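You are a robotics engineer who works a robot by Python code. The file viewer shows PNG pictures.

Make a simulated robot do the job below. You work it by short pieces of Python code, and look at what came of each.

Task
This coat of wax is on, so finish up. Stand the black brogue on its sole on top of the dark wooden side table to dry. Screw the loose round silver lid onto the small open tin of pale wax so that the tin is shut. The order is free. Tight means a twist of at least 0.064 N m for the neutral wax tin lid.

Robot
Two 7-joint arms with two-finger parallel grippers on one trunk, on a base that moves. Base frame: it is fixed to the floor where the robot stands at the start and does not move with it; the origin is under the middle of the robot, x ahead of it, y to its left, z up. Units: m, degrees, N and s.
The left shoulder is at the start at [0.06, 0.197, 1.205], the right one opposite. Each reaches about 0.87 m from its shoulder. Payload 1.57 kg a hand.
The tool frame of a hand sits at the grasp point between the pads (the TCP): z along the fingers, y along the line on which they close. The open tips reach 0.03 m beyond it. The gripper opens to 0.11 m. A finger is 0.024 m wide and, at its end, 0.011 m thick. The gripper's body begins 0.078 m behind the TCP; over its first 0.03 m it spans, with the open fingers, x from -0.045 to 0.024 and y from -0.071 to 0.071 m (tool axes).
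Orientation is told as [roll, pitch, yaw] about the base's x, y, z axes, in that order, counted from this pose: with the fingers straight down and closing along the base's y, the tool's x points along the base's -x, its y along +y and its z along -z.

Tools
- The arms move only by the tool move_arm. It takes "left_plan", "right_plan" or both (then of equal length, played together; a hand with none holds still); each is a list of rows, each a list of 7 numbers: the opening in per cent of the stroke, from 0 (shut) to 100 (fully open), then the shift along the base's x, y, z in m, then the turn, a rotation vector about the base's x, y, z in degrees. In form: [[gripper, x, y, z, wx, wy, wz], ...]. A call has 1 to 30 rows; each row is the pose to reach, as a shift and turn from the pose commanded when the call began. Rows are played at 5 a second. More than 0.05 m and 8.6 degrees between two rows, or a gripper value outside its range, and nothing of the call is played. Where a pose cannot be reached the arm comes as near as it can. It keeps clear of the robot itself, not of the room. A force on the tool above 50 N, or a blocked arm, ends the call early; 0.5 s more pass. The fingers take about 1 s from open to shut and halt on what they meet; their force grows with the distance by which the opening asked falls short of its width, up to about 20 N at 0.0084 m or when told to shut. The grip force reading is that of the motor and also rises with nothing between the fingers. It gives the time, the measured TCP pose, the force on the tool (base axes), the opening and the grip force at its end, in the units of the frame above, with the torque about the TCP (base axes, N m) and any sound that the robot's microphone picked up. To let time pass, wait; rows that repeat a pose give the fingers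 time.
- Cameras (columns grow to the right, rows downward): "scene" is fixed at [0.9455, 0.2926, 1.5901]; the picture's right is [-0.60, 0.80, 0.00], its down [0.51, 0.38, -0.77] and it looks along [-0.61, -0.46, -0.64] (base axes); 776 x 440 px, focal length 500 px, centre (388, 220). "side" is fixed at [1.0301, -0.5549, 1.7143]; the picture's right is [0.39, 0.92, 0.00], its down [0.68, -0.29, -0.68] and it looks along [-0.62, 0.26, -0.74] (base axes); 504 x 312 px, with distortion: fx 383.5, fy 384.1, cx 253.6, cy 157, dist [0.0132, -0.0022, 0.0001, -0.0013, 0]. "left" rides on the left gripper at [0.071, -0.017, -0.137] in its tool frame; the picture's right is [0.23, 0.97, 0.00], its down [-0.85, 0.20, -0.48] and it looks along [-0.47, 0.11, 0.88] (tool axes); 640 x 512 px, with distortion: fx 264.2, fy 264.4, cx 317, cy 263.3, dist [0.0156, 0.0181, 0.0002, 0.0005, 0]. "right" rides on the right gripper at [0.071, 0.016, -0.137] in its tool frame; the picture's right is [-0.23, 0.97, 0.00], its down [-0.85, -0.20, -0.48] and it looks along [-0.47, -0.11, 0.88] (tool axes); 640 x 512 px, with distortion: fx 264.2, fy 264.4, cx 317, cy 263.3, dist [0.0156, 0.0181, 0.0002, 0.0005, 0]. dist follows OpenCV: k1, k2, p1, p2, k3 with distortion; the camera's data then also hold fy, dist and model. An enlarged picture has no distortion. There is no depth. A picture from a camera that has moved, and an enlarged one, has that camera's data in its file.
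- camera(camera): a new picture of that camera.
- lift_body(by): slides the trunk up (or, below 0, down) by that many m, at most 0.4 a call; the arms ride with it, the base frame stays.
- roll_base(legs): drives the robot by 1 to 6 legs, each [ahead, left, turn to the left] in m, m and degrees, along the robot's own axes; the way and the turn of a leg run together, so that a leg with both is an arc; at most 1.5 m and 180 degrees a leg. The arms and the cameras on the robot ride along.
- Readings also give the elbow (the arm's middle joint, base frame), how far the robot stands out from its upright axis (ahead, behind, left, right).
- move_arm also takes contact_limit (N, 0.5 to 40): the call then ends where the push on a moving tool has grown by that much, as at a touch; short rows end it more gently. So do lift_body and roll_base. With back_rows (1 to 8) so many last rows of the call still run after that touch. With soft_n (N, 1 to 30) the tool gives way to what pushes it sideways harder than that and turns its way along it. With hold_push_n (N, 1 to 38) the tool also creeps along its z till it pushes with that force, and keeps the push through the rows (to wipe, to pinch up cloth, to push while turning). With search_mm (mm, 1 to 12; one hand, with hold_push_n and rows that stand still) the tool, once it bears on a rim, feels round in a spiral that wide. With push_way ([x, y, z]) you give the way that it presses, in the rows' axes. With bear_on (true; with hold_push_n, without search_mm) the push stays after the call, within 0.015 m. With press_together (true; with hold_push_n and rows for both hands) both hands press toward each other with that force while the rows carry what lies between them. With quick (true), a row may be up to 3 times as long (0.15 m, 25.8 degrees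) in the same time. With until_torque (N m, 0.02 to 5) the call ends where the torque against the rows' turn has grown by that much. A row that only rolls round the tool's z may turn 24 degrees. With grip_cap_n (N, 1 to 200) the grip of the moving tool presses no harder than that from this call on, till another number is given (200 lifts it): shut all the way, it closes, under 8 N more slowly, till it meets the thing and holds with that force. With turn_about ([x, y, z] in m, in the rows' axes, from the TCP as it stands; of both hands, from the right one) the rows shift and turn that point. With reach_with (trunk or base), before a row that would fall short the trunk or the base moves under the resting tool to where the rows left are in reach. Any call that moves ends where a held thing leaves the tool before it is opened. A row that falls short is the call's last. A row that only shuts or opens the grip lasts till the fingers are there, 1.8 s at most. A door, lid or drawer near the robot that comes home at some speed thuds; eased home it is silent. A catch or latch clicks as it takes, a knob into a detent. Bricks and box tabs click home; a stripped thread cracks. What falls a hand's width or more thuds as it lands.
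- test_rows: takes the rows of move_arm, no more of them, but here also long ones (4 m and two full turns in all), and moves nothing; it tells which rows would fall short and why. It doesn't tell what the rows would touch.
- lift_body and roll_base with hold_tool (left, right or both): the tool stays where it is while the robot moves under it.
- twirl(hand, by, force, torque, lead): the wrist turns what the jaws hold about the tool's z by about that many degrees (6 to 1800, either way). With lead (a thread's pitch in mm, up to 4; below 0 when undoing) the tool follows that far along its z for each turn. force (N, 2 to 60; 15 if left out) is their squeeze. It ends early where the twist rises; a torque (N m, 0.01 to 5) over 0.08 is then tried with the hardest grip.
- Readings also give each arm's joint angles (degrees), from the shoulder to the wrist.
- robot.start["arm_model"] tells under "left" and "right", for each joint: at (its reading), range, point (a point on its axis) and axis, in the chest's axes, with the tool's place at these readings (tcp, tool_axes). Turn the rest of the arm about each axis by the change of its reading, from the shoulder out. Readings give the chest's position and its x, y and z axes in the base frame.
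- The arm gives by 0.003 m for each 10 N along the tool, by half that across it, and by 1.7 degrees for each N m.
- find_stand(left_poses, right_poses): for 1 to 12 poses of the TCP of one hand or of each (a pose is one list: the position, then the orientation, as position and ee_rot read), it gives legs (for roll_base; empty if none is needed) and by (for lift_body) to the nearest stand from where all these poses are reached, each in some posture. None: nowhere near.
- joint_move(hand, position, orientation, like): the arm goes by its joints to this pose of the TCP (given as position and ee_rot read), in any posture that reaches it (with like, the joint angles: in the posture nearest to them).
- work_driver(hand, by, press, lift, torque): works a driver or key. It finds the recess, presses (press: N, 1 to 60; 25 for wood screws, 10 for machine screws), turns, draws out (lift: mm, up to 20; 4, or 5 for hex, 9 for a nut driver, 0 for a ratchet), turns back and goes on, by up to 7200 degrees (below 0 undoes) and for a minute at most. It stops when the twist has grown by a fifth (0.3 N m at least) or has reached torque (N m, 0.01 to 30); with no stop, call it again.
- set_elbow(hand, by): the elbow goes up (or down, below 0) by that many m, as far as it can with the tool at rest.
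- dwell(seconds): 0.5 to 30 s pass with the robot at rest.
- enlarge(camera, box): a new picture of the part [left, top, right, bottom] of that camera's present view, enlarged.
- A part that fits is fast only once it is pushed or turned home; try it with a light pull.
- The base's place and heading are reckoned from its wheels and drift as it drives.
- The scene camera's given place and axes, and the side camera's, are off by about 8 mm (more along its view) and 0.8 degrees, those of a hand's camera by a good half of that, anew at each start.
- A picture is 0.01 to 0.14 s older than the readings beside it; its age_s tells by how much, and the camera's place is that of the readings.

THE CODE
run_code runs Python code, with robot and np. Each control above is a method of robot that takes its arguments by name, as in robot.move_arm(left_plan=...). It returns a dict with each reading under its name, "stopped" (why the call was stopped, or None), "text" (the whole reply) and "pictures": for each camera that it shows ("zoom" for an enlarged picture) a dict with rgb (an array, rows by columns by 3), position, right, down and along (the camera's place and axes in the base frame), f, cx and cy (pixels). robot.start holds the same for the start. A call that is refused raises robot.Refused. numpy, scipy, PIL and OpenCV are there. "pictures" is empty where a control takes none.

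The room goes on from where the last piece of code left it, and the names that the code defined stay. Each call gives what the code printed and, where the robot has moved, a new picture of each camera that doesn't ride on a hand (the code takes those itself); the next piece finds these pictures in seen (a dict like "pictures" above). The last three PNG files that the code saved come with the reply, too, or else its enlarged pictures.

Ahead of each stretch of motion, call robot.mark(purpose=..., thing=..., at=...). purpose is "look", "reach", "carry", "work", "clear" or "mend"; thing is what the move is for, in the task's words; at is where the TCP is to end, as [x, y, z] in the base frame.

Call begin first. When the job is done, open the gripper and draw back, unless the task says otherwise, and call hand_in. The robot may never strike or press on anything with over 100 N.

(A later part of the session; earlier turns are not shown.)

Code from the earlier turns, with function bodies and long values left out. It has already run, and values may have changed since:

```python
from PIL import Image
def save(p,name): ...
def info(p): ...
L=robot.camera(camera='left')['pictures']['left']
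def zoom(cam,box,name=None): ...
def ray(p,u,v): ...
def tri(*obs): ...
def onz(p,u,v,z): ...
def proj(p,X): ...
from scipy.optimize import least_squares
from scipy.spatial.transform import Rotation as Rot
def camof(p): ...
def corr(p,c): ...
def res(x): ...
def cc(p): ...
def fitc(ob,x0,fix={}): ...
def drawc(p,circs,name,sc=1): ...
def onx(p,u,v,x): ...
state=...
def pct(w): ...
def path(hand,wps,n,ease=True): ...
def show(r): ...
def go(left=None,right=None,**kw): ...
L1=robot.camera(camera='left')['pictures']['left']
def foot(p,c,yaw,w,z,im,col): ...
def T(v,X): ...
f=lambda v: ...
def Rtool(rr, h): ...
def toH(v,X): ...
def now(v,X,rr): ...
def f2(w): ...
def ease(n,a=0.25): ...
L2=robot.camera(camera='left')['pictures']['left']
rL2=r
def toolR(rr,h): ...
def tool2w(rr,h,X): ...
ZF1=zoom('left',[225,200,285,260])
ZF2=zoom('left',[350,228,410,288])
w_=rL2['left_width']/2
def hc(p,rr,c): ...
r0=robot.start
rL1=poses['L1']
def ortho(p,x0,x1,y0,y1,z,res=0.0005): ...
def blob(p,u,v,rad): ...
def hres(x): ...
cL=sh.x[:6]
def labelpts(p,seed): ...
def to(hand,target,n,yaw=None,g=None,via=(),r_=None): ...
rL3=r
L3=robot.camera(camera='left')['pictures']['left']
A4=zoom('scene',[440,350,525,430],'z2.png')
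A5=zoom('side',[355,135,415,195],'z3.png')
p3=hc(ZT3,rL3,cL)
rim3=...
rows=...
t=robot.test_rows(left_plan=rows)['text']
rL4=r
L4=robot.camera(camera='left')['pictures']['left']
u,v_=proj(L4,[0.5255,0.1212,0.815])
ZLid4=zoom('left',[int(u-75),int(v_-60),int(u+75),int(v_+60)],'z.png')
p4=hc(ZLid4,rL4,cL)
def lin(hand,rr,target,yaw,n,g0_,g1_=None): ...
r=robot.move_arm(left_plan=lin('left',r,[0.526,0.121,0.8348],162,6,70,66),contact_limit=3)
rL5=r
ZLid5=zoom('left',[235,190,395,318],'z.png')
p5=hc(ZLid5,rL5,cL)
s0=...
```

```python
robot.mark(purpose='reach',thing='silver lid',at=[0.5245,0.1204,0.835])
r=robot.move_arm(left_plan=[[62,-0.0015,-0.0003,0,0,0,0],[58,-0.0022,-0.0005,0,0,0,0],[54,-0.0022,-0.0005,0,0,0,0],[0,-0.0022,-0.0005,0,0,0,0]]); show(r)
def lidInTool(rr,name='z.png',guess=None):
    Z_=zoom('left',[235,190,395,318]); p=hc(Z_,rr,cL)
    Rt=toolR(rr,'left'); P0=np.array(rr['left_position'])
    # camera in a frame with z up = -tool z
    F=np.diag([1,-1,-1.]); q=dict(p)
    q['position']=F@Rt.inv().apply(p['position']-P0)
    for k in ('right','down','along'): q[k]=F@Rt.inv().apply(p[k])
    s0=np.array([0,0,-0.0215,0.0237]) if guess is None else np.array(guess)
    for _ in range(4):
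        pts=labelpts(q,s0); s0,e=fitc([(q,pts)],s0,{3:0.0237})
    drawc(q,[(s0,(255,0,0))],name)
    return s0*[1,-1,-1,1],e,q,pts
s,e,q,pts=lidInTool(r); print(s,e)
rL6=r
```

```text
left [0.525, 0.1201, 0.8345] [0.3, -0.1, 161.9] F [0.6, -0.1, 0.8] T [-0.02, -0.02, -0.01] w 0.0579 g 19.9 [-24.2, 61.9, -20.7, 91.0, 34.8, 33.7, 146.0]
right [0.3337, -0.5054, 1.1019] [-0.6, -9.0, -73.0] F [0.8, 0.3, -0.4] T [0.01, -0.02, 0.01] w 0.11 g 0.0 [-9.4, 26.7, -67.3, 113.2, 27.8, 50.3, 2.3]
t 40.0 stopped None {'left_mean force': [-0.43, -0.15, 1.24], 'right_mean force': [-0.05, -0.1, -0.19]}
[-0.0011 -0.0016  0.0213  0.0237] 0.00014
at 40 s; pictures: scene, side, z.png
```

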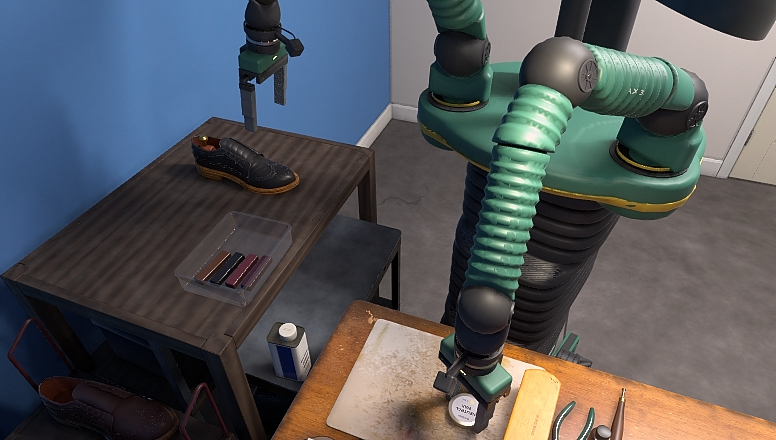

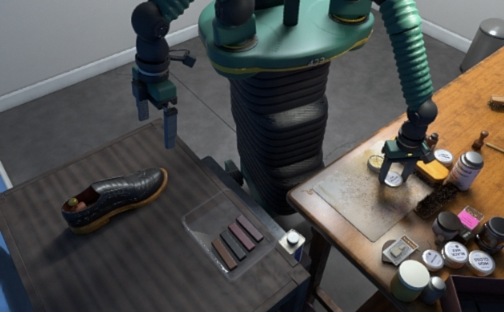

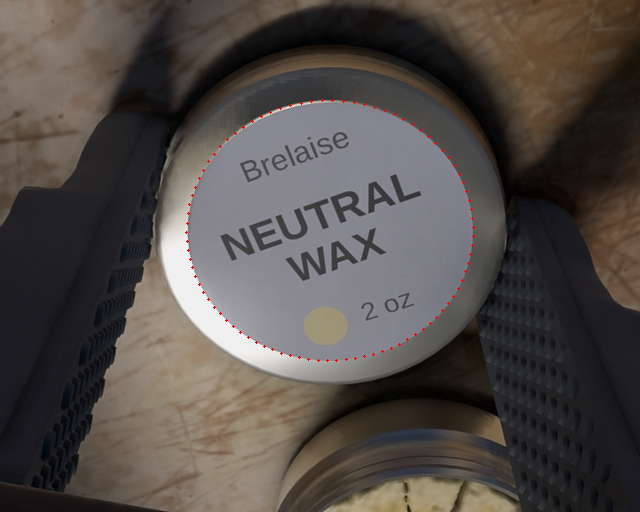

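```python
e_=robot.camera(camera='left'); print([k for k in e_ if k!='pictures']); print(e_['text'])
def mount(p,rr):
    Rt=toolR(rr,'left').inv()
    return Rt.apply(p['position']-np.array(rr['left_position'])).round(4),Rt.apply(p['right']).round(3),Rt.apply(p['along']).round(3)
for p,rr in ((L,r0),(L1,rL1),(L2,rL2),(L3,rL3),(L4,rL4),(ZLid5,rL5),(e_['pictures']['left'],rL6)): print(mount(p,rr))
```

```text
['stopped', 'text', 'taken']
taken
(array([ 0.0713, -0.0173, -0.1374]), array([ 0.225,  0.974, -0.003]), array([-0.468,  0.111,  0.877]))
(array([ 0.0725, -0.018 , -0.1379]), array([0.228, 0.974, 0.001]), array([-0.466,  0.108,  0.878]))
(array([ 0.0736, -0.0151, -0.1362]), array([0.225, 0.974, 0.002]), array([-0.466,  0.106,  0.878]))
(array([ 0.0731, -0.0162, -0.1365]), array([0.226, 0.974, 0.001]), array([-0.467,  0.108,  0.878]))
(array([ 0.0726, -0.0169, -0.1367]), array([0.228, 0.974, 0.002]), array([-0.463,  0.107,  0.88 ]))
(array([ 0.0723, -0.0155, -0.1364]), array([ 0.227,  0.974, -0.001]), array([-0.467,  0.11 ,  0.878]))
(array([ 0.0713, -0.0169, -0.1364]), array([0.227, 0.974, 0.001]), array([-0.466,  0.108,  0.878]))
at 40 s; pictures: none, as the robot has not moved
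```

```python
robot.mark(purpose='carry',thing='silver lid',at=[0.459,0.1105,0.868])
state['left']=dict(p=np.array(r['left_position']),yaw=162.0,g=0.0)
rows=path('left',[(0.523,0.120,0.862,162,0),(0.495,0.116,0.876,162,0),(0.4595,0.1107,0.869,162,0)],10)
rows+=[rows[-1]]
r=go(left=rows); rL7=r
ZB=zoom('left',[235,165,395,293],'z.png')
A7=zoom('scene',[445,340,520,405],'z2.png')
A8=zoom('side',[360,140,405,185],'z3.png')
```

```text
left max step 0.0139 0.0
left [0.4586, 0.1111, 0.8687] [0.3, 0.0, 161.8] F [-0.1, -1.0, 0.6] T [0.03, -0.03, 0.05] w 0.0579 g 20.5 [-28.5, 50.1, -19.9, 109.7, 36.4, 26.4, 143.9]
right [0.3337, -0.5053, 1.1019] [-0.6, -9.0, -73.0] F [-0.7, 0.1, 0.2] T [-0.01, 0.0, 0.03] w 0.11 g 0.0 [-9.4, 26.7, -67.3, 113.1, 27.8, 50.3, 2.4]
t 42.6 stopped None {}
at 43 s; pictures: scene, side, z.png, z2.png, z3.png
```

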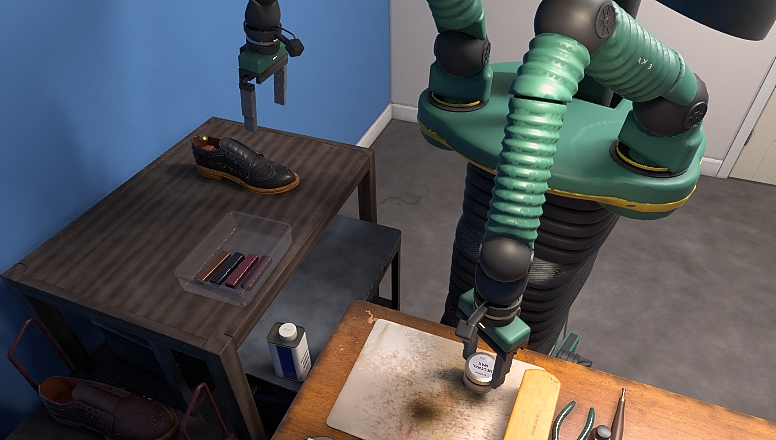

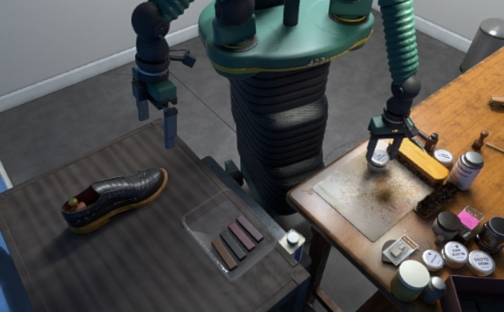

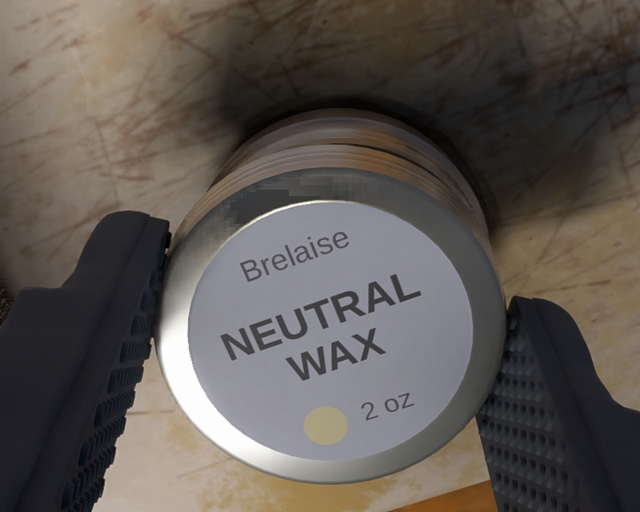

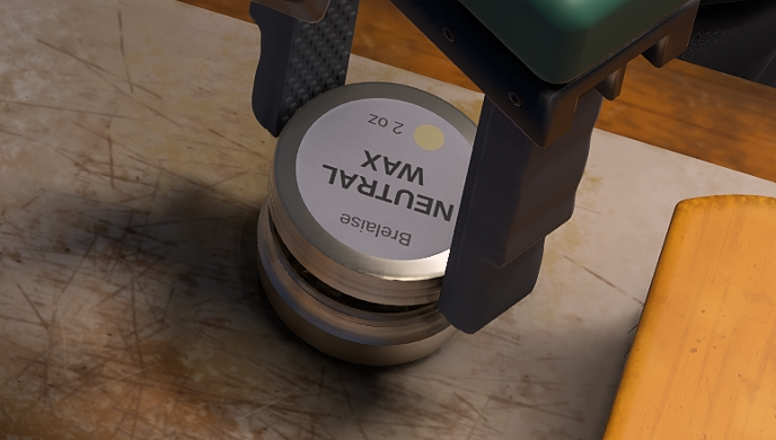

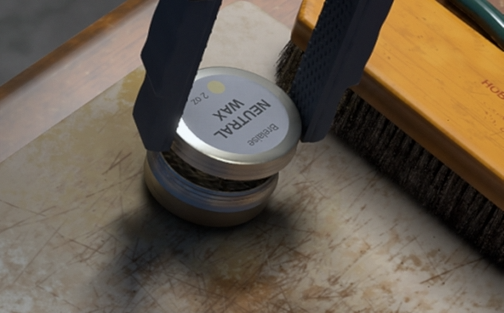

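```python
a7,a8,a4,a5=cc(A7),cc(A8),cc(A4),cc(A5)
dotn=tri((a7,429,137.5),(a8,217,88)); print('dot',dotn)
cr=tri((a4,375,143),(a5,211,145)); print('crack',cr)
zl=dotn[0][2]
def robust(p,s0,fix,sel=None):
    for _ in range(4):
        pts=np.array(labelpts(p,s0))
        if sel is not None: pts=pts[sel(pts)]
        for k in range(3):
            s0,e=fitc([(p,pts)],s0,fix)
            d=np.array([np.hypot(*(onz(p,u,w,s0[2])[:2]-s0[:2]))-s0[3] for u,w in pts]); pts=pts[np.abs(d)<max(1.5*d.std(),0.0002)]
    return s0,e,len(pts)
print('label scene',robust(a7,np.array([0.459,0.111,zl,0.0237]),{2:zl,3:0.0237},lambda P:P[:,0]<440))
print('label side',robust(a8,np.array([0.459,0.111,zl,0.0237]),{2:zl,3:0.0237},lambda P:P[:,0]>200))
rimA4=[(291,118),(305,80),(360,52),(420,66),(458,110),(464,140),(445,185),(385,203),(330,188),(300,155)]
rimA5=[(167,130),(180,110),(210,103),(240,113),(260,140),(250,163),(215,171),(182,158)]
sr,e=fitc([(a4,rimA4),(a5,rimA5)],[0.459,0.111,0.83,0.0273],{3:0.0274}); print('rim',sr,e)
print('crack-rim offset',onz(p3,328,273,0.8256-0.008)[:2]-fitc([(p3,rim3)],[0.45,0.11,0.8256,0.027],{2:0.8256})[0][:2])
pb=hc(ZB,rL7,cL); sb=robust(pb,np.array([0.458,0.112,0.8475,0.0237]),{3:0.0237}); print('label hand',sb)
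sl_=robust(a7,np.array([0.459,0.111,zl,0.0237]),{2:zl,3:0.0237},lambda P:P[:,0]<440)[0]
drawc(a7,[(sl_,(255,0,0)),(sr,(0,255,0))],'o1.png'); drawc(a4,[(sr,(0,255,0))],'o2.png')
c=sb[0]; drawc(pb,[(c,(255,0,0)),((c[0],c[1],0.8256,0.0273),(0,255,0)),((c[0],c[1],0.8155,0.0288),(0,255,255)),((c[0],c[1],0.805,0.0285),(255,255,0))],'o3.png')
```

```text
dot (array([0.4451, 0.1143, 0.8532]), [0.0002, 0.0002])
crack (array([0.4607, 0.1108, 0.8229]), [0.0005, 0.0005])
label scene (array([0.4609, 0.1123, 0.8532, 0.0237]), 9e-05, 26)
label side (array([0.4609, 0.1116, 0.8532, 0.0237]), 0.00014, 22)
rim [0.4605 0.1103 0.8308 0.0274] 0.0004
crack-rim offset [-0.0003  0.0002]
label hand (array([0.4577, 0.1115, 0.8477, 0.0237]), 9e-05, 45)
at 43 s; pictures: o1.png, o2.png, o3.png
```

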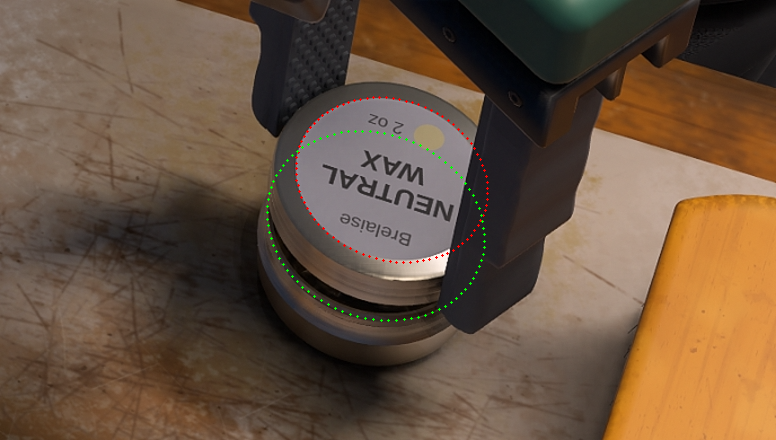

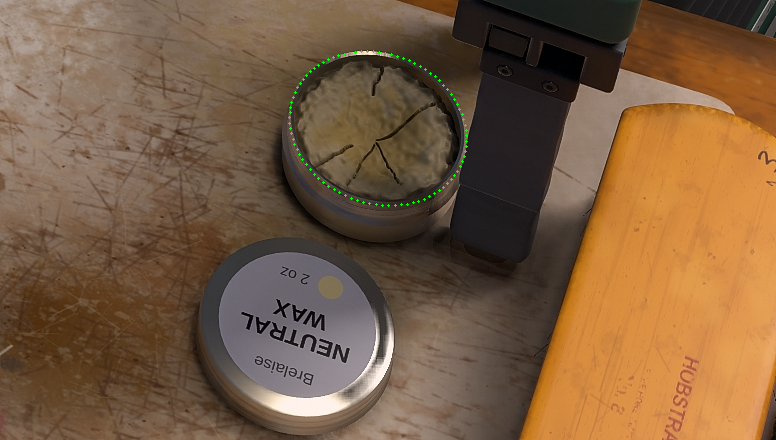

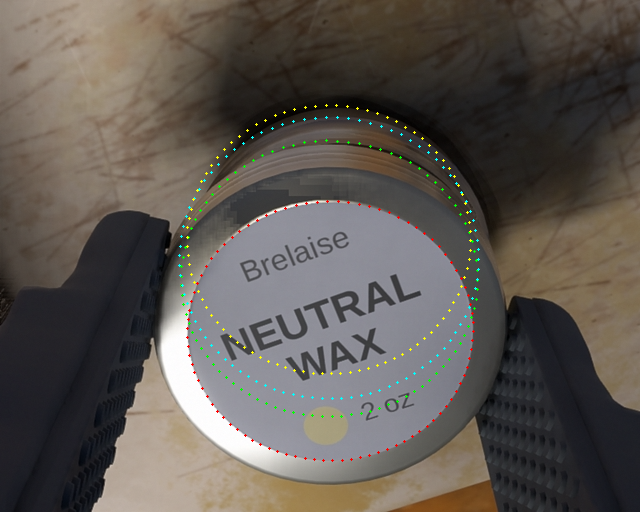

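```python
robot.mark(purpose='carry',thing='silver lid',at=[0.4586,0.1095,0.850])
rows=[[0,0,-0.0008,-0.002,0,0,0],[0,0,-0.0016,-0.006,0,0,0],[0,0,-0.0016,-0.010,0,0,0]]+[[0,0,-0.0016,-0.010-0.002*i,0,0,0] for i in range(1,8)]
r=robot.move_arm(left_plan=rows,contact_limit=3); show(r); rL8=r
ZB=zoom('left',[235,165,395,293],'z.png')
A7=zoom('scene',[445,340,520,405],'z2.png')
A8=zoom('side',[360,140,405,185],'z3.png')
```

```text
left [0.4598, 0.1087, 0.8578] [0.3, 0.0, 161.9] F [-0.2, -0.1, 0.2] T [-0.01, 0.02, 0.02] w 0.0579 g 20.3 [-28.0, 51.9, -19.1, 108.6, 37.1, 25.7, 143.6]
right [0.3336, -0.5053, 1.1019] [-0.6, -9.0, -73.0] F [-0.3, -0.1, 0.3] T [-0.01, 0.05, 0.01] w 0.11 g 0.1 [-9.4, 26.7, -67.3, 113.1, 27.8, 50.3, 2.4]
t 44.2 stopped stopped in row 5 (left hand): the force on the tool changed by as much as was asked; the commanded pose now lies on the row's line, as far along as the tool got {}
at 44 s; pictures: scene, side, z.png, z2.png, z3.png
```

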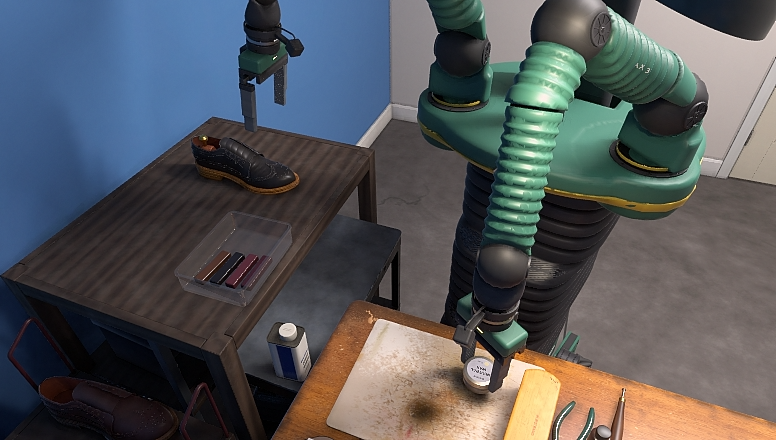

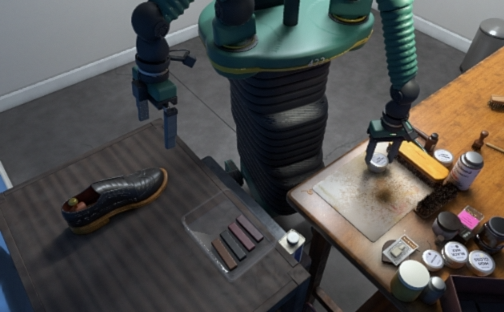

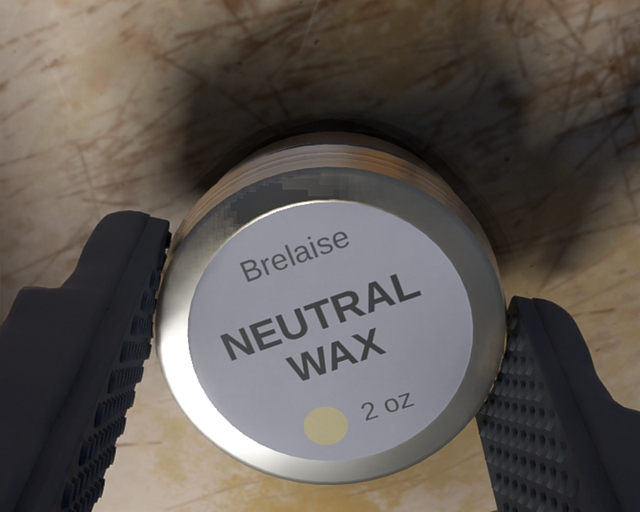

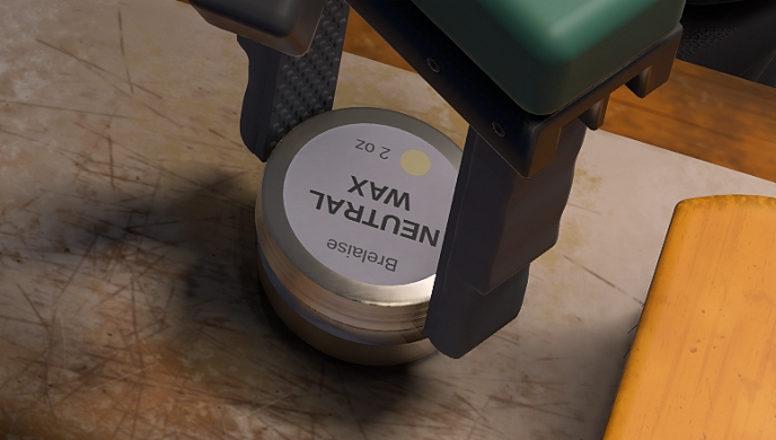

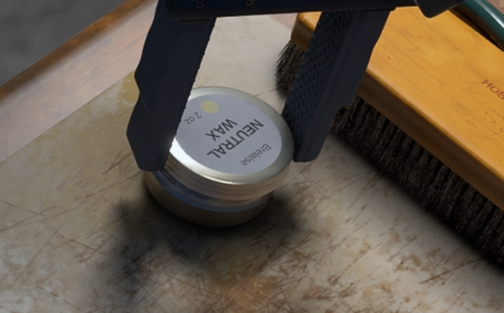

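```python
def lidfixed(A7,A8,ud7,ud8,selS=lambda P:P[:,0]<425,selD=lambda P:P[:,0]>195):
    a7,a8=cc(A7),cc(A8)
    d7=blob(A7,*ud7,20); d8=blob(A8,*ud8,11)
    dn=tri((a7,*d7),(a8,*d8)); zl=dn[0][2]; print('dot',dn,np.round(d7,1),np.round(d8,1))
    print('label scene',robust(a7,np.array([0.461,0.1105,zl,0.0237]),{2:zl,3:0.0237},selS))
    print('label side',robust(a8,np.array([0.461,0.1105,zl,0.0237]),{2:zl,3:0.0237},selD))
lidfixed(A7,A8,(415,163),(210,107))
drawc(cc(A7),[((0.4607,0.1105,0.8205,0.0289),(0,255,0)),((0.4607,0.1105,0.8095,0.0280),(0,255,255))],'o1.png')
drawc(cc(A4),[((0.4607,0.1105,0.8205,0.0289),(0,255,0)),((0.4607,0.1105,0.8095,0.0280),(0,255,255))],'o2.png')
```

```text
dot (array([0.4461, 0.1124, 0.8425]), [0.0002, 0.0002]) [415.1 162.2] [208.9 106.4]
label scene (array([0.4624, 0.1107, 0.8425, 0.0237]), 0.0001, 28)
label side (array([0.4623, 0.1098, 0.8425, 0.0237]), 0.00019, 22)
at 44 s; pictures: o1.png, o2.png
```

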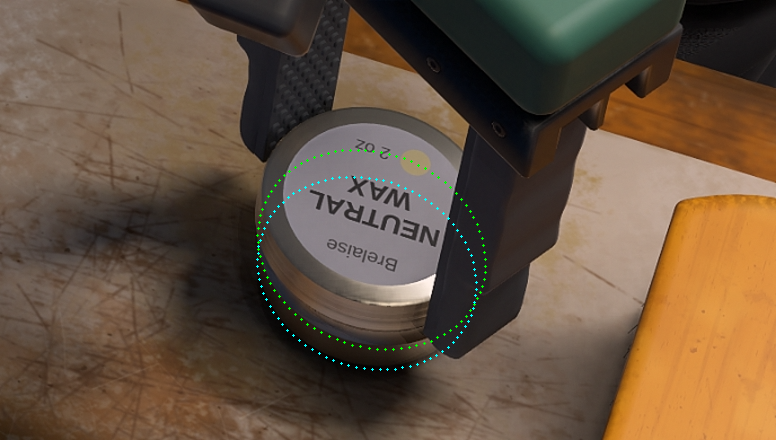

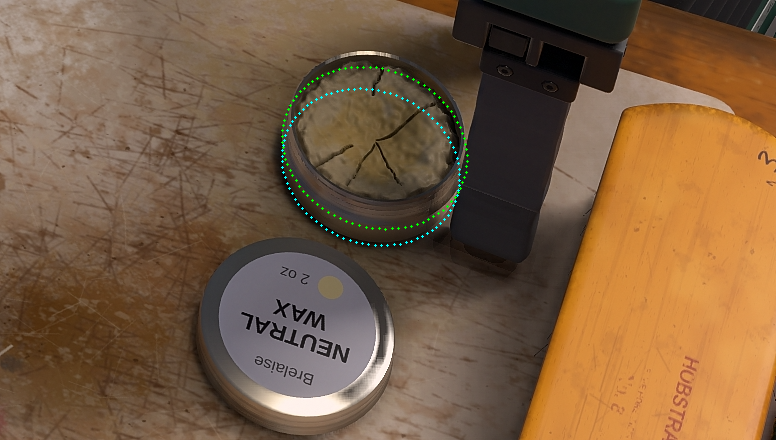

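```python
robot.mark(purpose='carry',thing='silver lid',at=[0.458,0.1089,0.850])
rows=[[0,-0.001,0.0001,0.0004,0,0,0],[0,-0.0018,0.0002,0.0002,0,0,0]]+[[0,-0.0018,0.0002,-0.0015*i,0,0,0] for i in range(1,9)]
r=robot.move_arm(left_plan=rows,contact_limit=3); show(r); rL9=r
ZB=zoom('left',[235,165,395,293],'z.png')
A7=zoom('scene',[445,340,520,405],'z2.png')
A8=zoom('side',[360,140,405,185],'z3.png')
```

```text
left [0.4573, 0.1106, 0.858] [0.3, 0.0, 161.9] F [-0.3, -0.1, 1.8] T [0.0, 0.0, -0.01] w 0.0579 g 19.3 [-27.9, 51.6, -18.9, 109.3, 37.2, 25.1, 143.3]
right [0.3337, -0.5053, 1.1019] [-0.6, -9.0, -73.0] F [0.4, -0.5, 0.0] T [0.02, 0.0, 0.0] w 0.11 g 0.1 [-9.4, 26.7, -67.3, 113.1, 27.8, 50.3, 2.3]
t 45.6 stopped stopped in row 5 (left hand): the force on the tool changed by as much as was asked; the commanded pose now lies on the row's line, as far along as the tool got {}
at 46 s; pictures: scene, side, z.png, z2.png, z3.png
```

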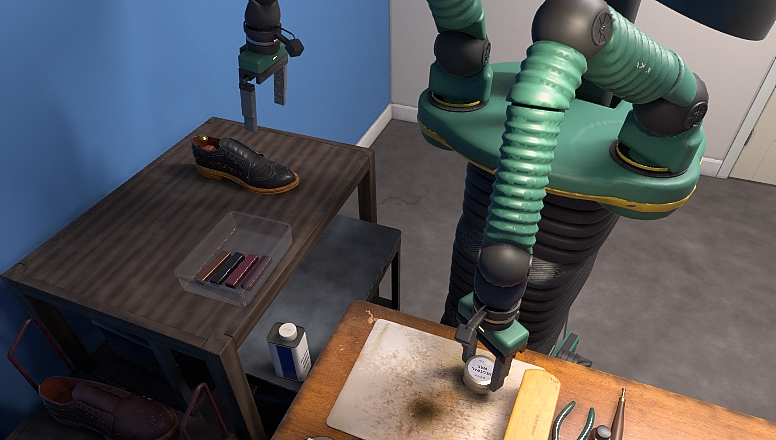

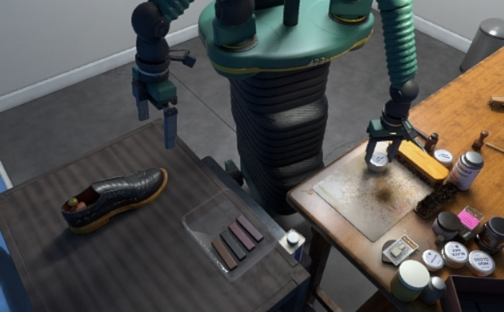

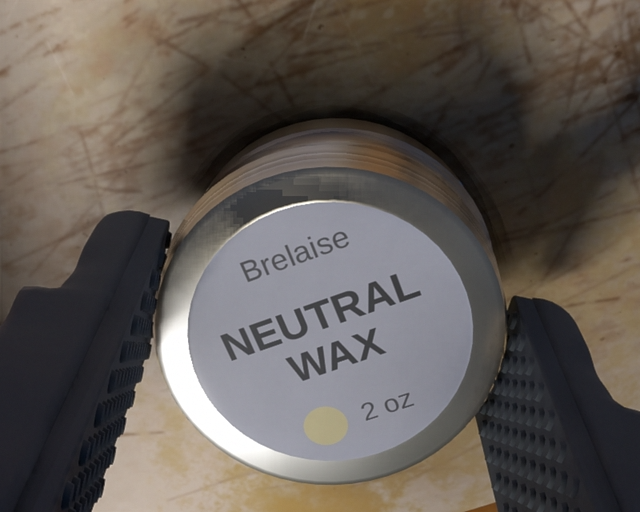

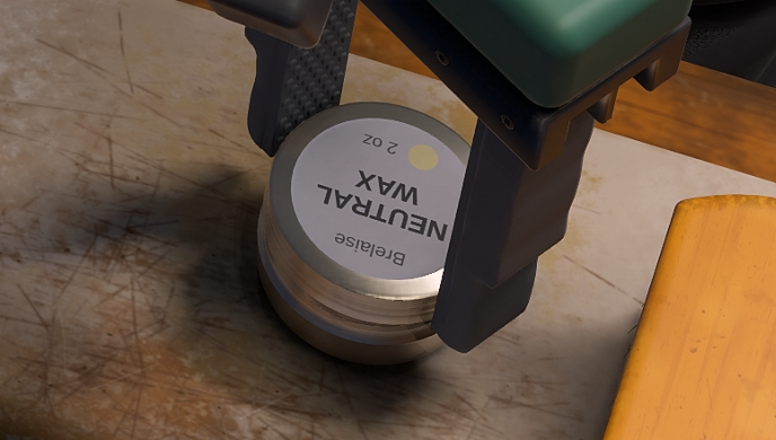

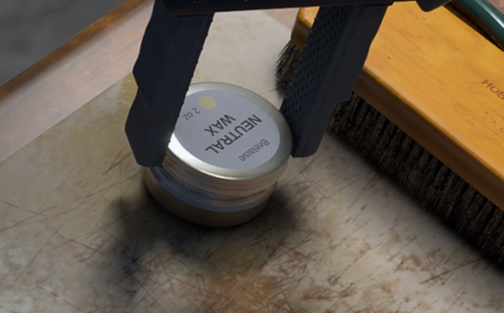

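```python
lidfixed(A7,A8,(423,157),(207,102))
print(r['text'])
pb=hc(ZB,rL9,cL); sb=robust(pb,np.array([0.457,0.111,0.8365,0.0237]),{3:0.0237}); print('label hand',sb)
c=sb[0]; drawc(pb,[(c,(255,0,0)),((c[0],c[1],c[2]-0.022,0.0288),(0,255,255)),((c[0],c[1],c[2]-0.032,0.0285),(255,255,0))],'o3.png')
A9=zoom('scene',[458,355,502,398],'z2.png')
```

```text
dot (array([0.4436, 0.1132, 0.8426]), [0.0002, 0.0002]) [422.6 157. ] [207.2 102. ]
label scene (array([0.4599, 0.1115, 0.8426, 0.0237]), 9e-05, 27)
label side (array([0.4599, 0.1107, 0.8426, 0.0237]), 0.00021, 24)
time: 45.6
left_position: [0.4573, 0.1106, 0.858]
left_ee_rot: [0.3, 0.0, 161.9]
left_contact_force: [-0.3, -0.1, 1.8]
left_wrist_torque: [0.0, 0.0, -0.01]
left_width: 0.0579
left_grasp_force: 19.3
left_joint angles: [-27.9, 51.6, -18.9, 109.3, 37.2, 25.1, 143.3]
left_elbow: [0.2981, 0.0815, 1.3686]
right_position: [0.3337, -0.5053, 1.1019]
right_ee_rot: [-0.6, -9.0, -73.0]
right_contact_force: [0.4, -0.5, 0.0]
right_wrist_torque: [0.02, 0.0, 0.0]
right_width: 0.11
right_grasp_force: 0.1
right_joint angles: [-9.4, 26.7, -67.3, 113.1, 27.8, 50.3, 2.3]
right_elbow: [0.2163, -0.2019, 1.4745]
left joints allow a turn about the tool's z of: [360.0, -10.0]
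trunk travel left (down, up): [-0.7, 0.29]
robot x, y, heading: [0.0042, 0.0032, 0.2]
stands out: [0.552, 0.323, 0.304, 0.539]
chest position: [0.0023, -0.0019, 1.2033]
chest axes: [[1.0, 0.0, -0.0021], [0.0, 1.0, 0.0012], [0.0021, -0.0012, 1.0]]
stopped in row 5 (left hand): the force on the tool changed by as much as was asked; the commanded pose now lies on the row's line, as far along as the tool got
label hand (array([0.4575, 0.1107, 0.8365, 0.0237]), 0.00012, 48)
at 46 s; pictures: o3.png, z2.png
```

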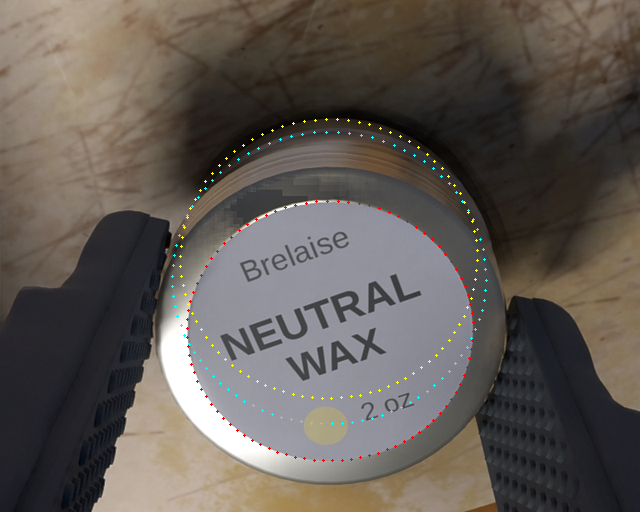

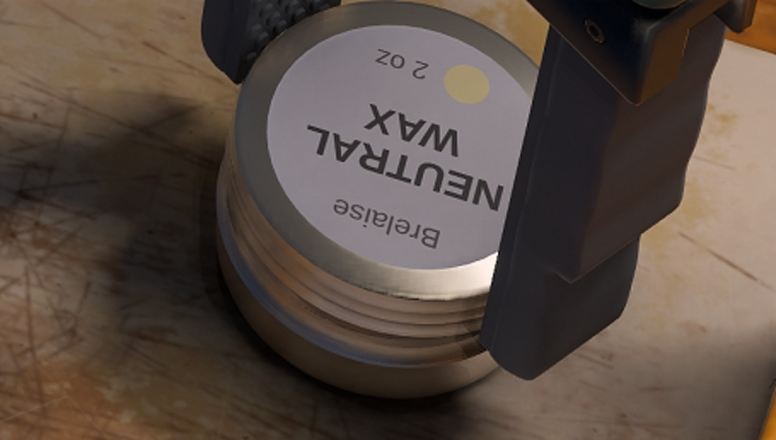

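```python
robot.mark(purpose='work',thing='silver lid',at=[0.458,0.110,0.850])
r=robot.move_arm(left_plan=[[0,0,0,0,0,0,0]]*3,hold_push_n=5,search_mm=2.5); show(r); rL10=r
print(r['text'][-500:])
ZB=zoom('left',[235,165,395,293],'z.png')
A7=zoom('scene',[445,340,520,405],'z2.png')
A8=zoom('side',[360,140,405,185],'z3.png')
```

```text
left [0.4578, 0.1117, 0.8508] [0.1, -0.1, 161.2] F [-0.6, -0.6, 0.6] T [0.0, 0.0, 0.0] w 0.0579 g 19.8 [-27.5, 52.8, -18.4, 108.6, 37.5, 24.7, 142.6]
right [0.3335, -0.5053, 1.1021] [-0.6, -9.0, -73.0] F [-0.9, -0.1, 0.2] T [0.01, 0.02, 0.03] w 0.11 g 0.0 [-9.4, 26.7, -67.3, 113.1, 27.8, 50.3, 2.4]
t 50.6 stopped stopped in row 3 (left hand): it sank and bears again, or is held from two sides; the commanded pose is now the measured one {'left_mean force': [0.02, 0.11, 4.29], 'right_mean force': [-0.06, -0.12, 0.02]}
left joints allow a turn about the tool's z of: [360.0, -10.0]
the left tool went since the first touch: [0.0006, -0.0002, -0.007]
trunk travel left (down, up): [-0.7, 0.29]
robot x, y, heading: [0.0042, 0.0032, 0.2]
stands out: [0.553, 0.323, 0.304, 0.539]
chest position: [0.002, -0.002, 1.2033]
chest axes: [[1.0, 0.0, -0.0019], [0.0, 1.0, 0.0014], [0.0019, -0.0014, 1.0]]
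stopped in row 3 (left hand): it sank and bears again, or is held from two sides; the commanded pose is now the measured one
at 51 s; pictures: scene, side, z.png, z2.png, z3.png
```

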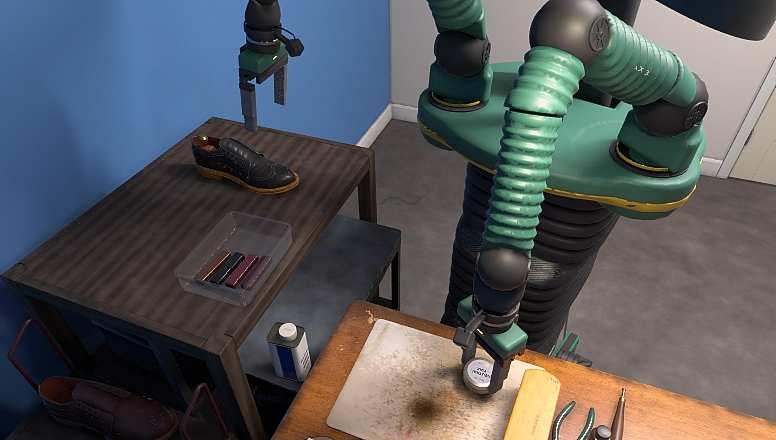

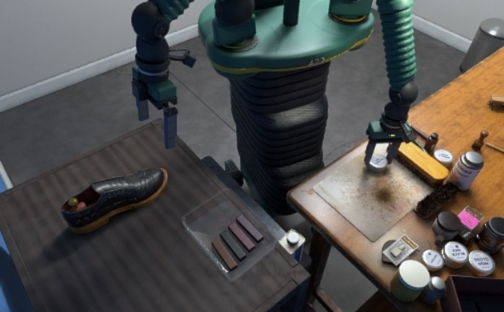

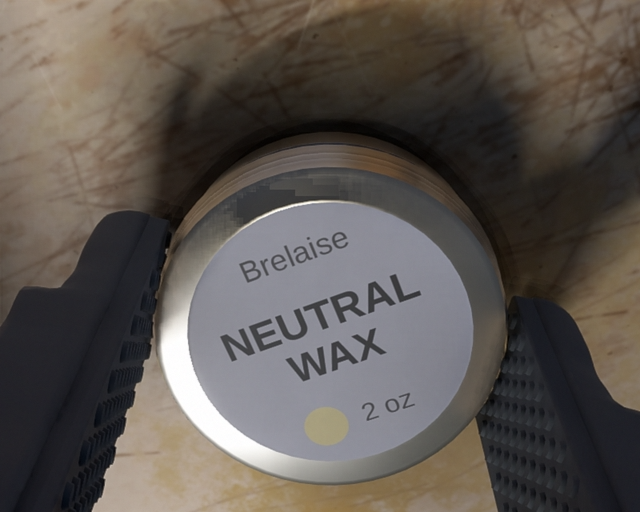

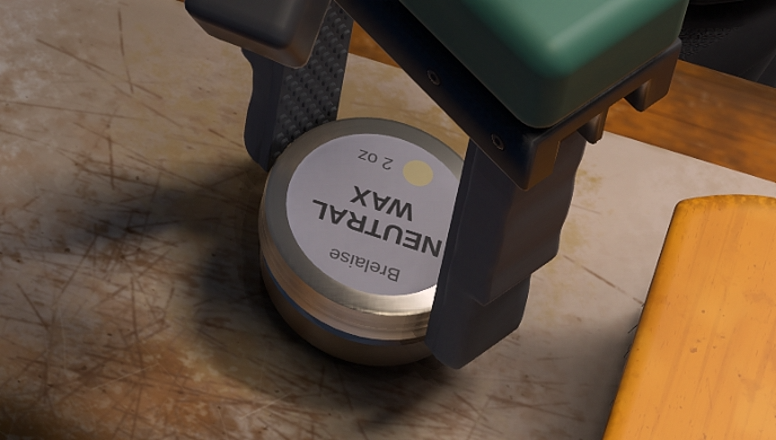

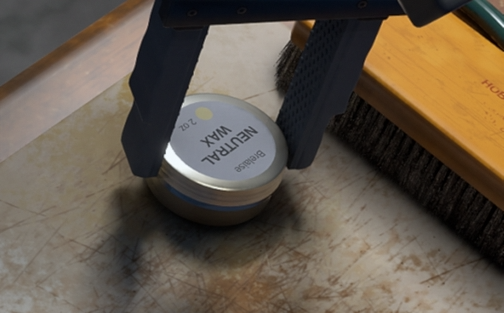

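```python
def nominal(p):
    q=dict(p); rg=np.array([0.2268,0.974,0.0]); al=np.array([-0.4665,0.1086,0.878]); rg/=np.linalg.norm(rg); al-=rg*(al@rg); al/=np.linalg.norm(al)
    q['position']=np.array([0.071,-0.017,-0.137]); q['right']=rg; q['along']=al; q['down']=np.cross(al,rg); return q
qB=nominal(ZB); pts=np.array(labelpts(hc(ZB,rL10,cL),robust(hc(ZB,rL10,cL),np.array([0.457,0.111,0.8295,0.0237]),{3:0.0237})[0]))
wv=0.0579/2+0.0007
def fr(x):
    c=x[:6]; out=[c[:3]/0.003,c[3:]/np.radians(0.35)]
    for Z_,X,u,v in ((ZF1,[0.012,-w_-0.0007,0.03],386,147),(ZF2,[0.012,w_+0.0007,0.03],293,119),(ZF2,[-0.012,w_+0.0007,0.03],203,365),(ZF1,[-0.012,-w_-0.0007,0.03],350,425),(ZB,[0.012,-wv,0.03],168,221),(ZB,[0.012,wv,0.03],512,297),(ZB,[-0.012,wv,0.03],477,415)):
        out.append((proj(corr(nominal(Z_),c),X)-[u,v])/Z_['f']/0.002)
    q=corr(qB,c); d=[]
    for u,v in pts:
        o,dd=ray(q,u,v); X=o+dd*(x[8]-o[2])/dd[2]; d.append((np.hypot(X[0]-x[6],X[1]-x[7])-0.0237)/0.0004)
    return np.concatenate(out+[d,[x[7]/0.0005]])
s_=least_squares(fr,np.r_[np.zeros(8),0.0215],loss='soft_l1'); print((s_.x[:3]*1000).round(1),np.degrees(s_.x[3:6]).round(2),'lid in tool mm',(s_.x[6:]*1000).round(2)); print(s_.fun[6:20].round(1))
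lidT=s_.x[6:]
lidfixed(A7,A8,(418,174),(204,113))
```

```text
[3.1 0.3 0.6] [0.17 0.25 0.28] lid in tool mm [ 0.66  0.03 22.26]
[ 0.1  0.1  0.1 -0.2 -0.4  1.2 -0.2 -0.3  0.4  0.1  1.1 -0.7 -1.4  0.1]
dot (array([0.4439, 0.1129, 0.8357]), [0.0002, 0.0002]) [417.5 172.8] [203.4 113.1]
label scene (array([0.4602, 0.111 , 0.8357, 0.0237]), 0.0001, 26)
label side (array([0.4603, 0.1101, 0.8357, 0.0237]), 0.00029, 24)
at 51 s; pictures: none, as the robot has not moved
```

```python
robot.mark(purpose='work',thing='silver lid',at=[0.458,0.111,0.848])
angs=np.cumsum([0,3,7]+[11]*26+[6])
rows=[[0,0,0,0,0,0,-float(a)] for a in angs]
print(angs[-1],robot.test_rows(left_plan=rows)['text'])
r=robot.move_arm(left_plan=rows,hold_push_n=9,until_torque=0.10); show(r); rL11=r
print(r['text'][-600:])
ZB=zoom('left',[235,165,395,293],'z.png')
A7=zoom('scene',[445,340,520,405],'z2.png')
A8=zoom('side',[360,140,405,185],'z3.png')
```

```text
302 every row is in reach
left [0.4573, 0.1101, 0.8498] [0.3, 0.2, -40.3] F [-0.1, 0.5, 2.2] T [0.01, 0.0, -0.01] w 0.0579 g 20.0 [2.2, 52.9, 17.6, 108.5, -36.9, 24.2, 2.8]
right [0.3339, -0.5051, 1.1021] [-0.6, -9.0, -73.0] F [0.1, 0.3, 0.2] T [-0.02, 0.01, 0.05] w 0.11 g 0.0 [-9.3, 26.7, -67.3, 113.1, 27.8, 50.4, 2.3]
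t 56.0 stopped stopped in row 21 (left hand): the torque grew by the amount asked; the commanded pose is now the measured one {}
_wrist_torque: [-0.02, 0.01, 0.05]
right_width: 0.11
right_grasp_force: 0.0
right_joint angles: [-9.3, 26.7, -67.3, 113.1, 27.8, 50.4, 2.3]
right_elbow: [0.2163, -0.2019, 1.4745]
left joints allow a turn about the tool's z of: [200.0, -200.0]
trunk travel left (down, up): [-0.7, 0.29]
robot x, y, heading: [0.0042, 0.0032, 0.2]
stands out: [0.514, 0.323, 0.304, 0.539]
chest position: [0.0024, -0.0015, 1.2032]
chest axes: [[1.0, 0.0, -0.0023], [0.0, 1.0, 0.0009], [0.0023, -0.0009, 1.0]]
stopped in row 21 (left hand): the torque grew by the amount asked; the commanded pose is now the measured one
at 56 s; pictures: scene, side, z.png, z2.png, z3.png
```

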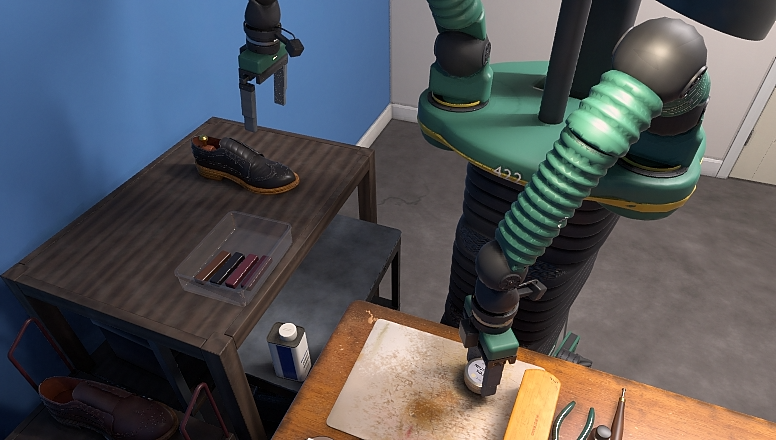

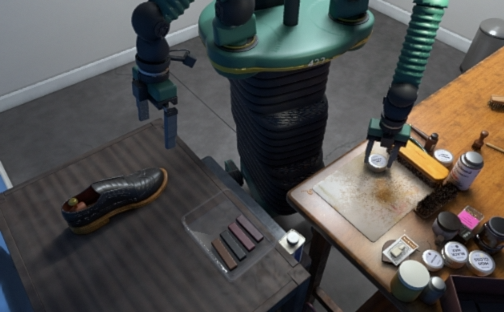

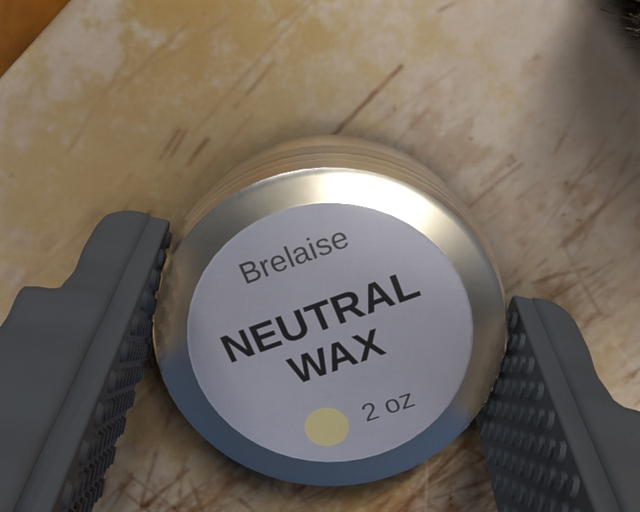

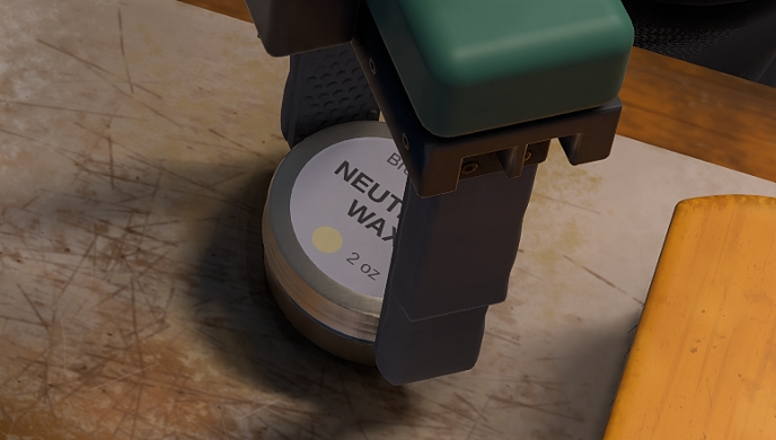

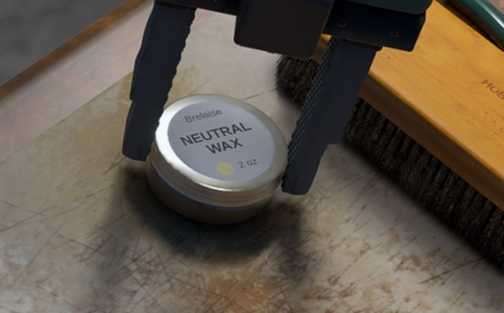

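```python
a7,a8=cc(A7),cc(A8)
d7=blob(A7,327,240,20); d8=blob(A8,226,169,11)
dn=tri((a7,*d7),(a8,*d8)); print(dn); zl=dn[0][2]
print('label scene',robust(a7,np.array([0.460,0.1105,zl,0.0237]),{2:zl,3:0.0237},lambda P:P[:,0]<378))
print('label side',robust(a8,np.array([0.460,0.1105,zl,0.0237]),{2:zl,3:0.0237}))
A9=zoom('scene',[455,355,500,400],'z2.png')
A10=zoom('side',[364,148,394,174],'z3.png')
for n in ('z2.png','z3.png'):
    im=np.asarray(Image.open(n))/255.; Image.fromarray((255*im**0.6).astype('uint8')).save(n)
```

```text
(array([0.4738, 0.1035, 0.8338]), [0.0, 0.0])
label scene (array([0.4593, 0.1118, 0.8338, 0.0237]), 6e-05, 24)
label side (array([0.4593, 0.1119, 0.8338, 0.0237]), 0.00015, 32)
at 56 s; pictures: z2.png, z3.png
```

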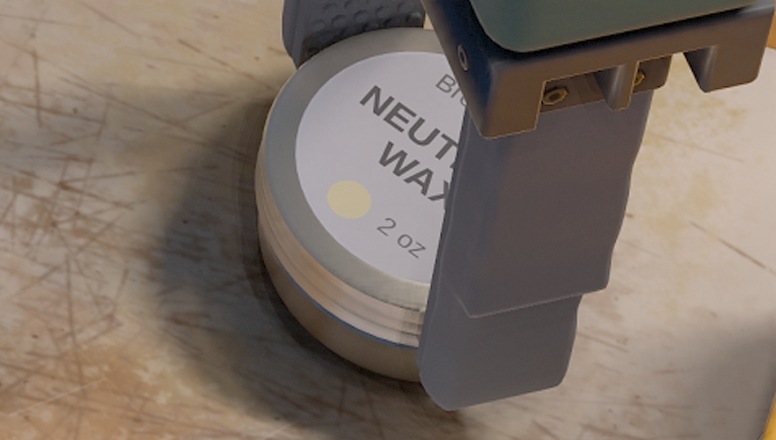

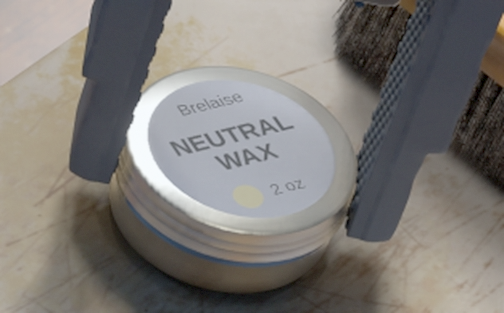

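```python
robot.mark(purpose='work',thing='silver lid',at=[0.457,0.110,0.848])
angs=np.cumsum([0,0,2]+[4.5]*27)
rows=[[0,0,0,0,0,0,-float(a)] for a in angs]
r=robot.move_arm(left_plan=rows,hold_push_n=13,until_torque=0.12); show(r); rL12=r
print(r['text'][-300:])
ZB=zoom('left',[235,165,395,293],'z.png')
A7=zoom('scene',[445,340,520,405],'z2.png')
A8=zoom('side',[360,140,405,185],'z3.png')
```

```text
left [0.4594, 0.11, 0.8494] [0.6, 0.0, -47.6] F [-1.4, 0.8, 2.3] T [-0.01, 0.01, -0.04] w 0.0579 g 19.5 [2.9, 53.1, 18.7, 108.4, -39.3, 24.5, -2.5]
right [0.3331, -0.5039, 1.1024] [-0.6, -9.0, -73.0] F [-0.3, -0.4, 0.7] T [-0.01, -0.03, -0.03] w 0.11 g 0.0 [-9.3, 26.7, -67.3, 113.0, 27.8, 50.4, 2.3]
t 57.7 stopped stopped in row 5 (left hand): the torque grew by the amount asked; the commanded pose is now the measured one {}
heading: [0.0042, 0.0032, 0.2]
stands out: [0.517, 0.323, 0.304, 0.539]
chest position: [0.0034, -0.0007, 1.203]
chest axes: [[1.0, 0.0, -0.0024], [0.0, 1.0, 0.0009], [0.0024, -0.0009, 1.0]]
stopped in row 5 (left hand): the torque grew by the amount asked; the commanded pose is now the measured one
at 58 s; pictures: scene, side, z.png, z2.png, z3.png
```

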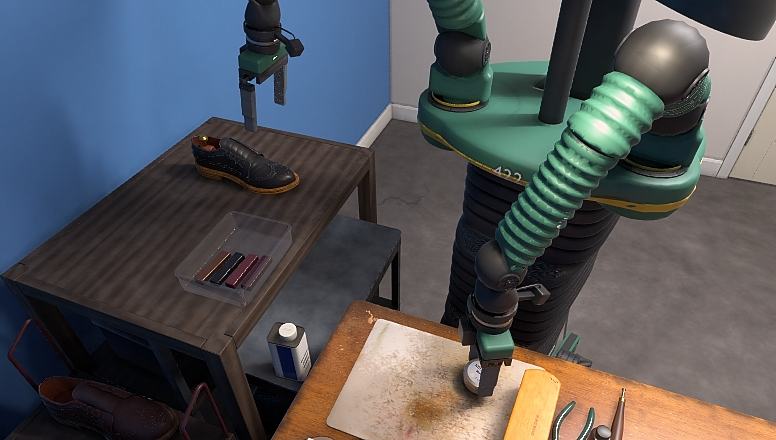

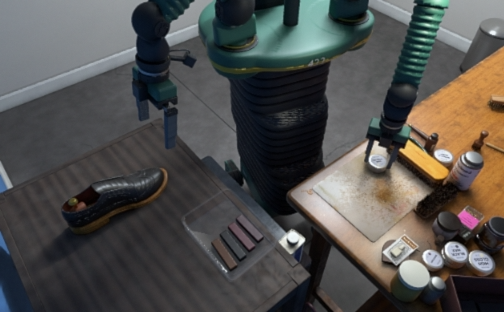

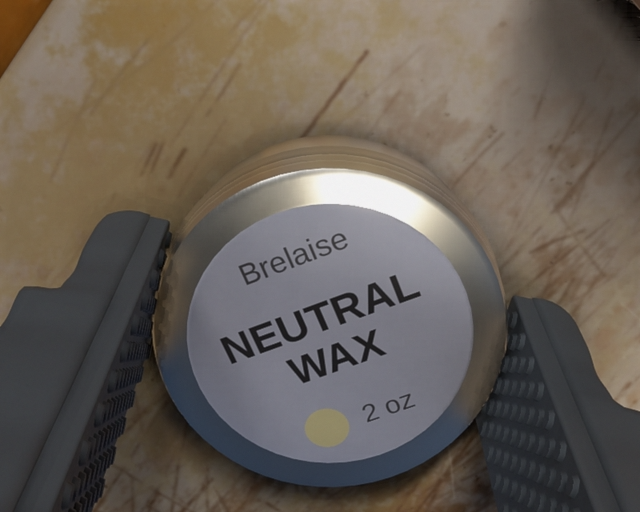

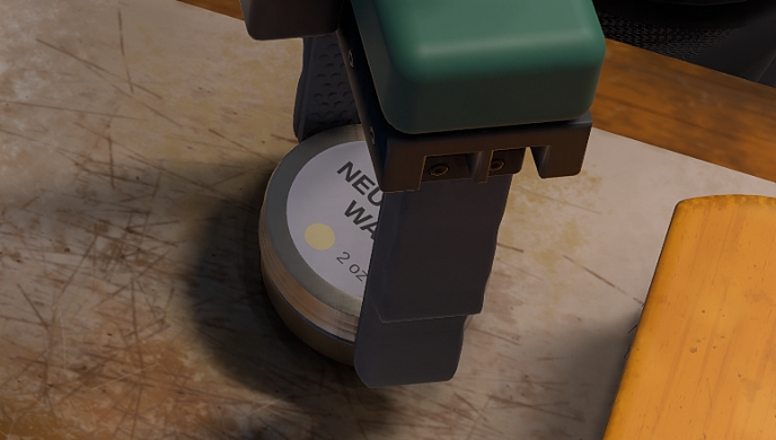

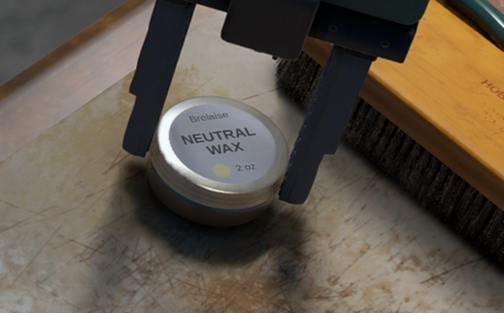

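```python
def lidstate(ud7,ud8,selS,selD):
    A7=zoom('scene',[445,340,520,405]); A8=zoom('side',[360,140,405,185]); a7,a8=cc(A7),cc(A8)
    d7=blob(A7,*ud7,22); d7=blob(A7,*d7,20); d8=blob(A8,*ud8,13); d8=blob(A8,*d8,11)
    dn=tri((a7,*d7),(a8,*d8)); zl=dn[0][2]
    ob=[]
    for p,sel in ((a7,selS),(a8,selD)):
        s0=robust(p,np.array([0.460,0.111,zl,0.0237]),{2:zl,3:0.0237},sel)[0]
        P=np.array(labelpts(p,s0)); P=P[sel(P)]
        d=np.array([np.hypot(*(onz(p,u,w,zl)[:2]-s0[:2]))-0.0237 for u,w in P]); ob.append((p,P[np.abs(d)<0.0003]))
    print('dot',dn,'label',fitc(ob,s0,{3:0.0237}),[len(o[1]) for o in ob])
    Zh=zoom('left',[235,165,395,293]); q=corr(nominal(Zh),s_.x[:6]); F=np.diag([1,-1,-1.])
    for k in ('position','right','down','along'): q[k]=F@q[k]
    print('lid in tool',robust(q,np.array([0.0005,0,-0.022,0.0237]),{3:0.0237}))
    save(A7,'z2.png'); save(A8,'z3.png')
lidstate((320,237),(221,170),lambda P:P[:,0]<368,lambda P:P[:,0]>0)
```

```text
dot (array([0.4741, 0.1016, 0.8338]), [0.0, 0.0]) label (array([0.4607, 0.1116, 0.8337, 0.0237]), 0.00012) [25, 35]
lid in tool (array([ 0.0002, -0.0001, -0.0224,  0.0237]), 6e-05, 60)
at 58 s; pictures: z2.png, z3.png
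```

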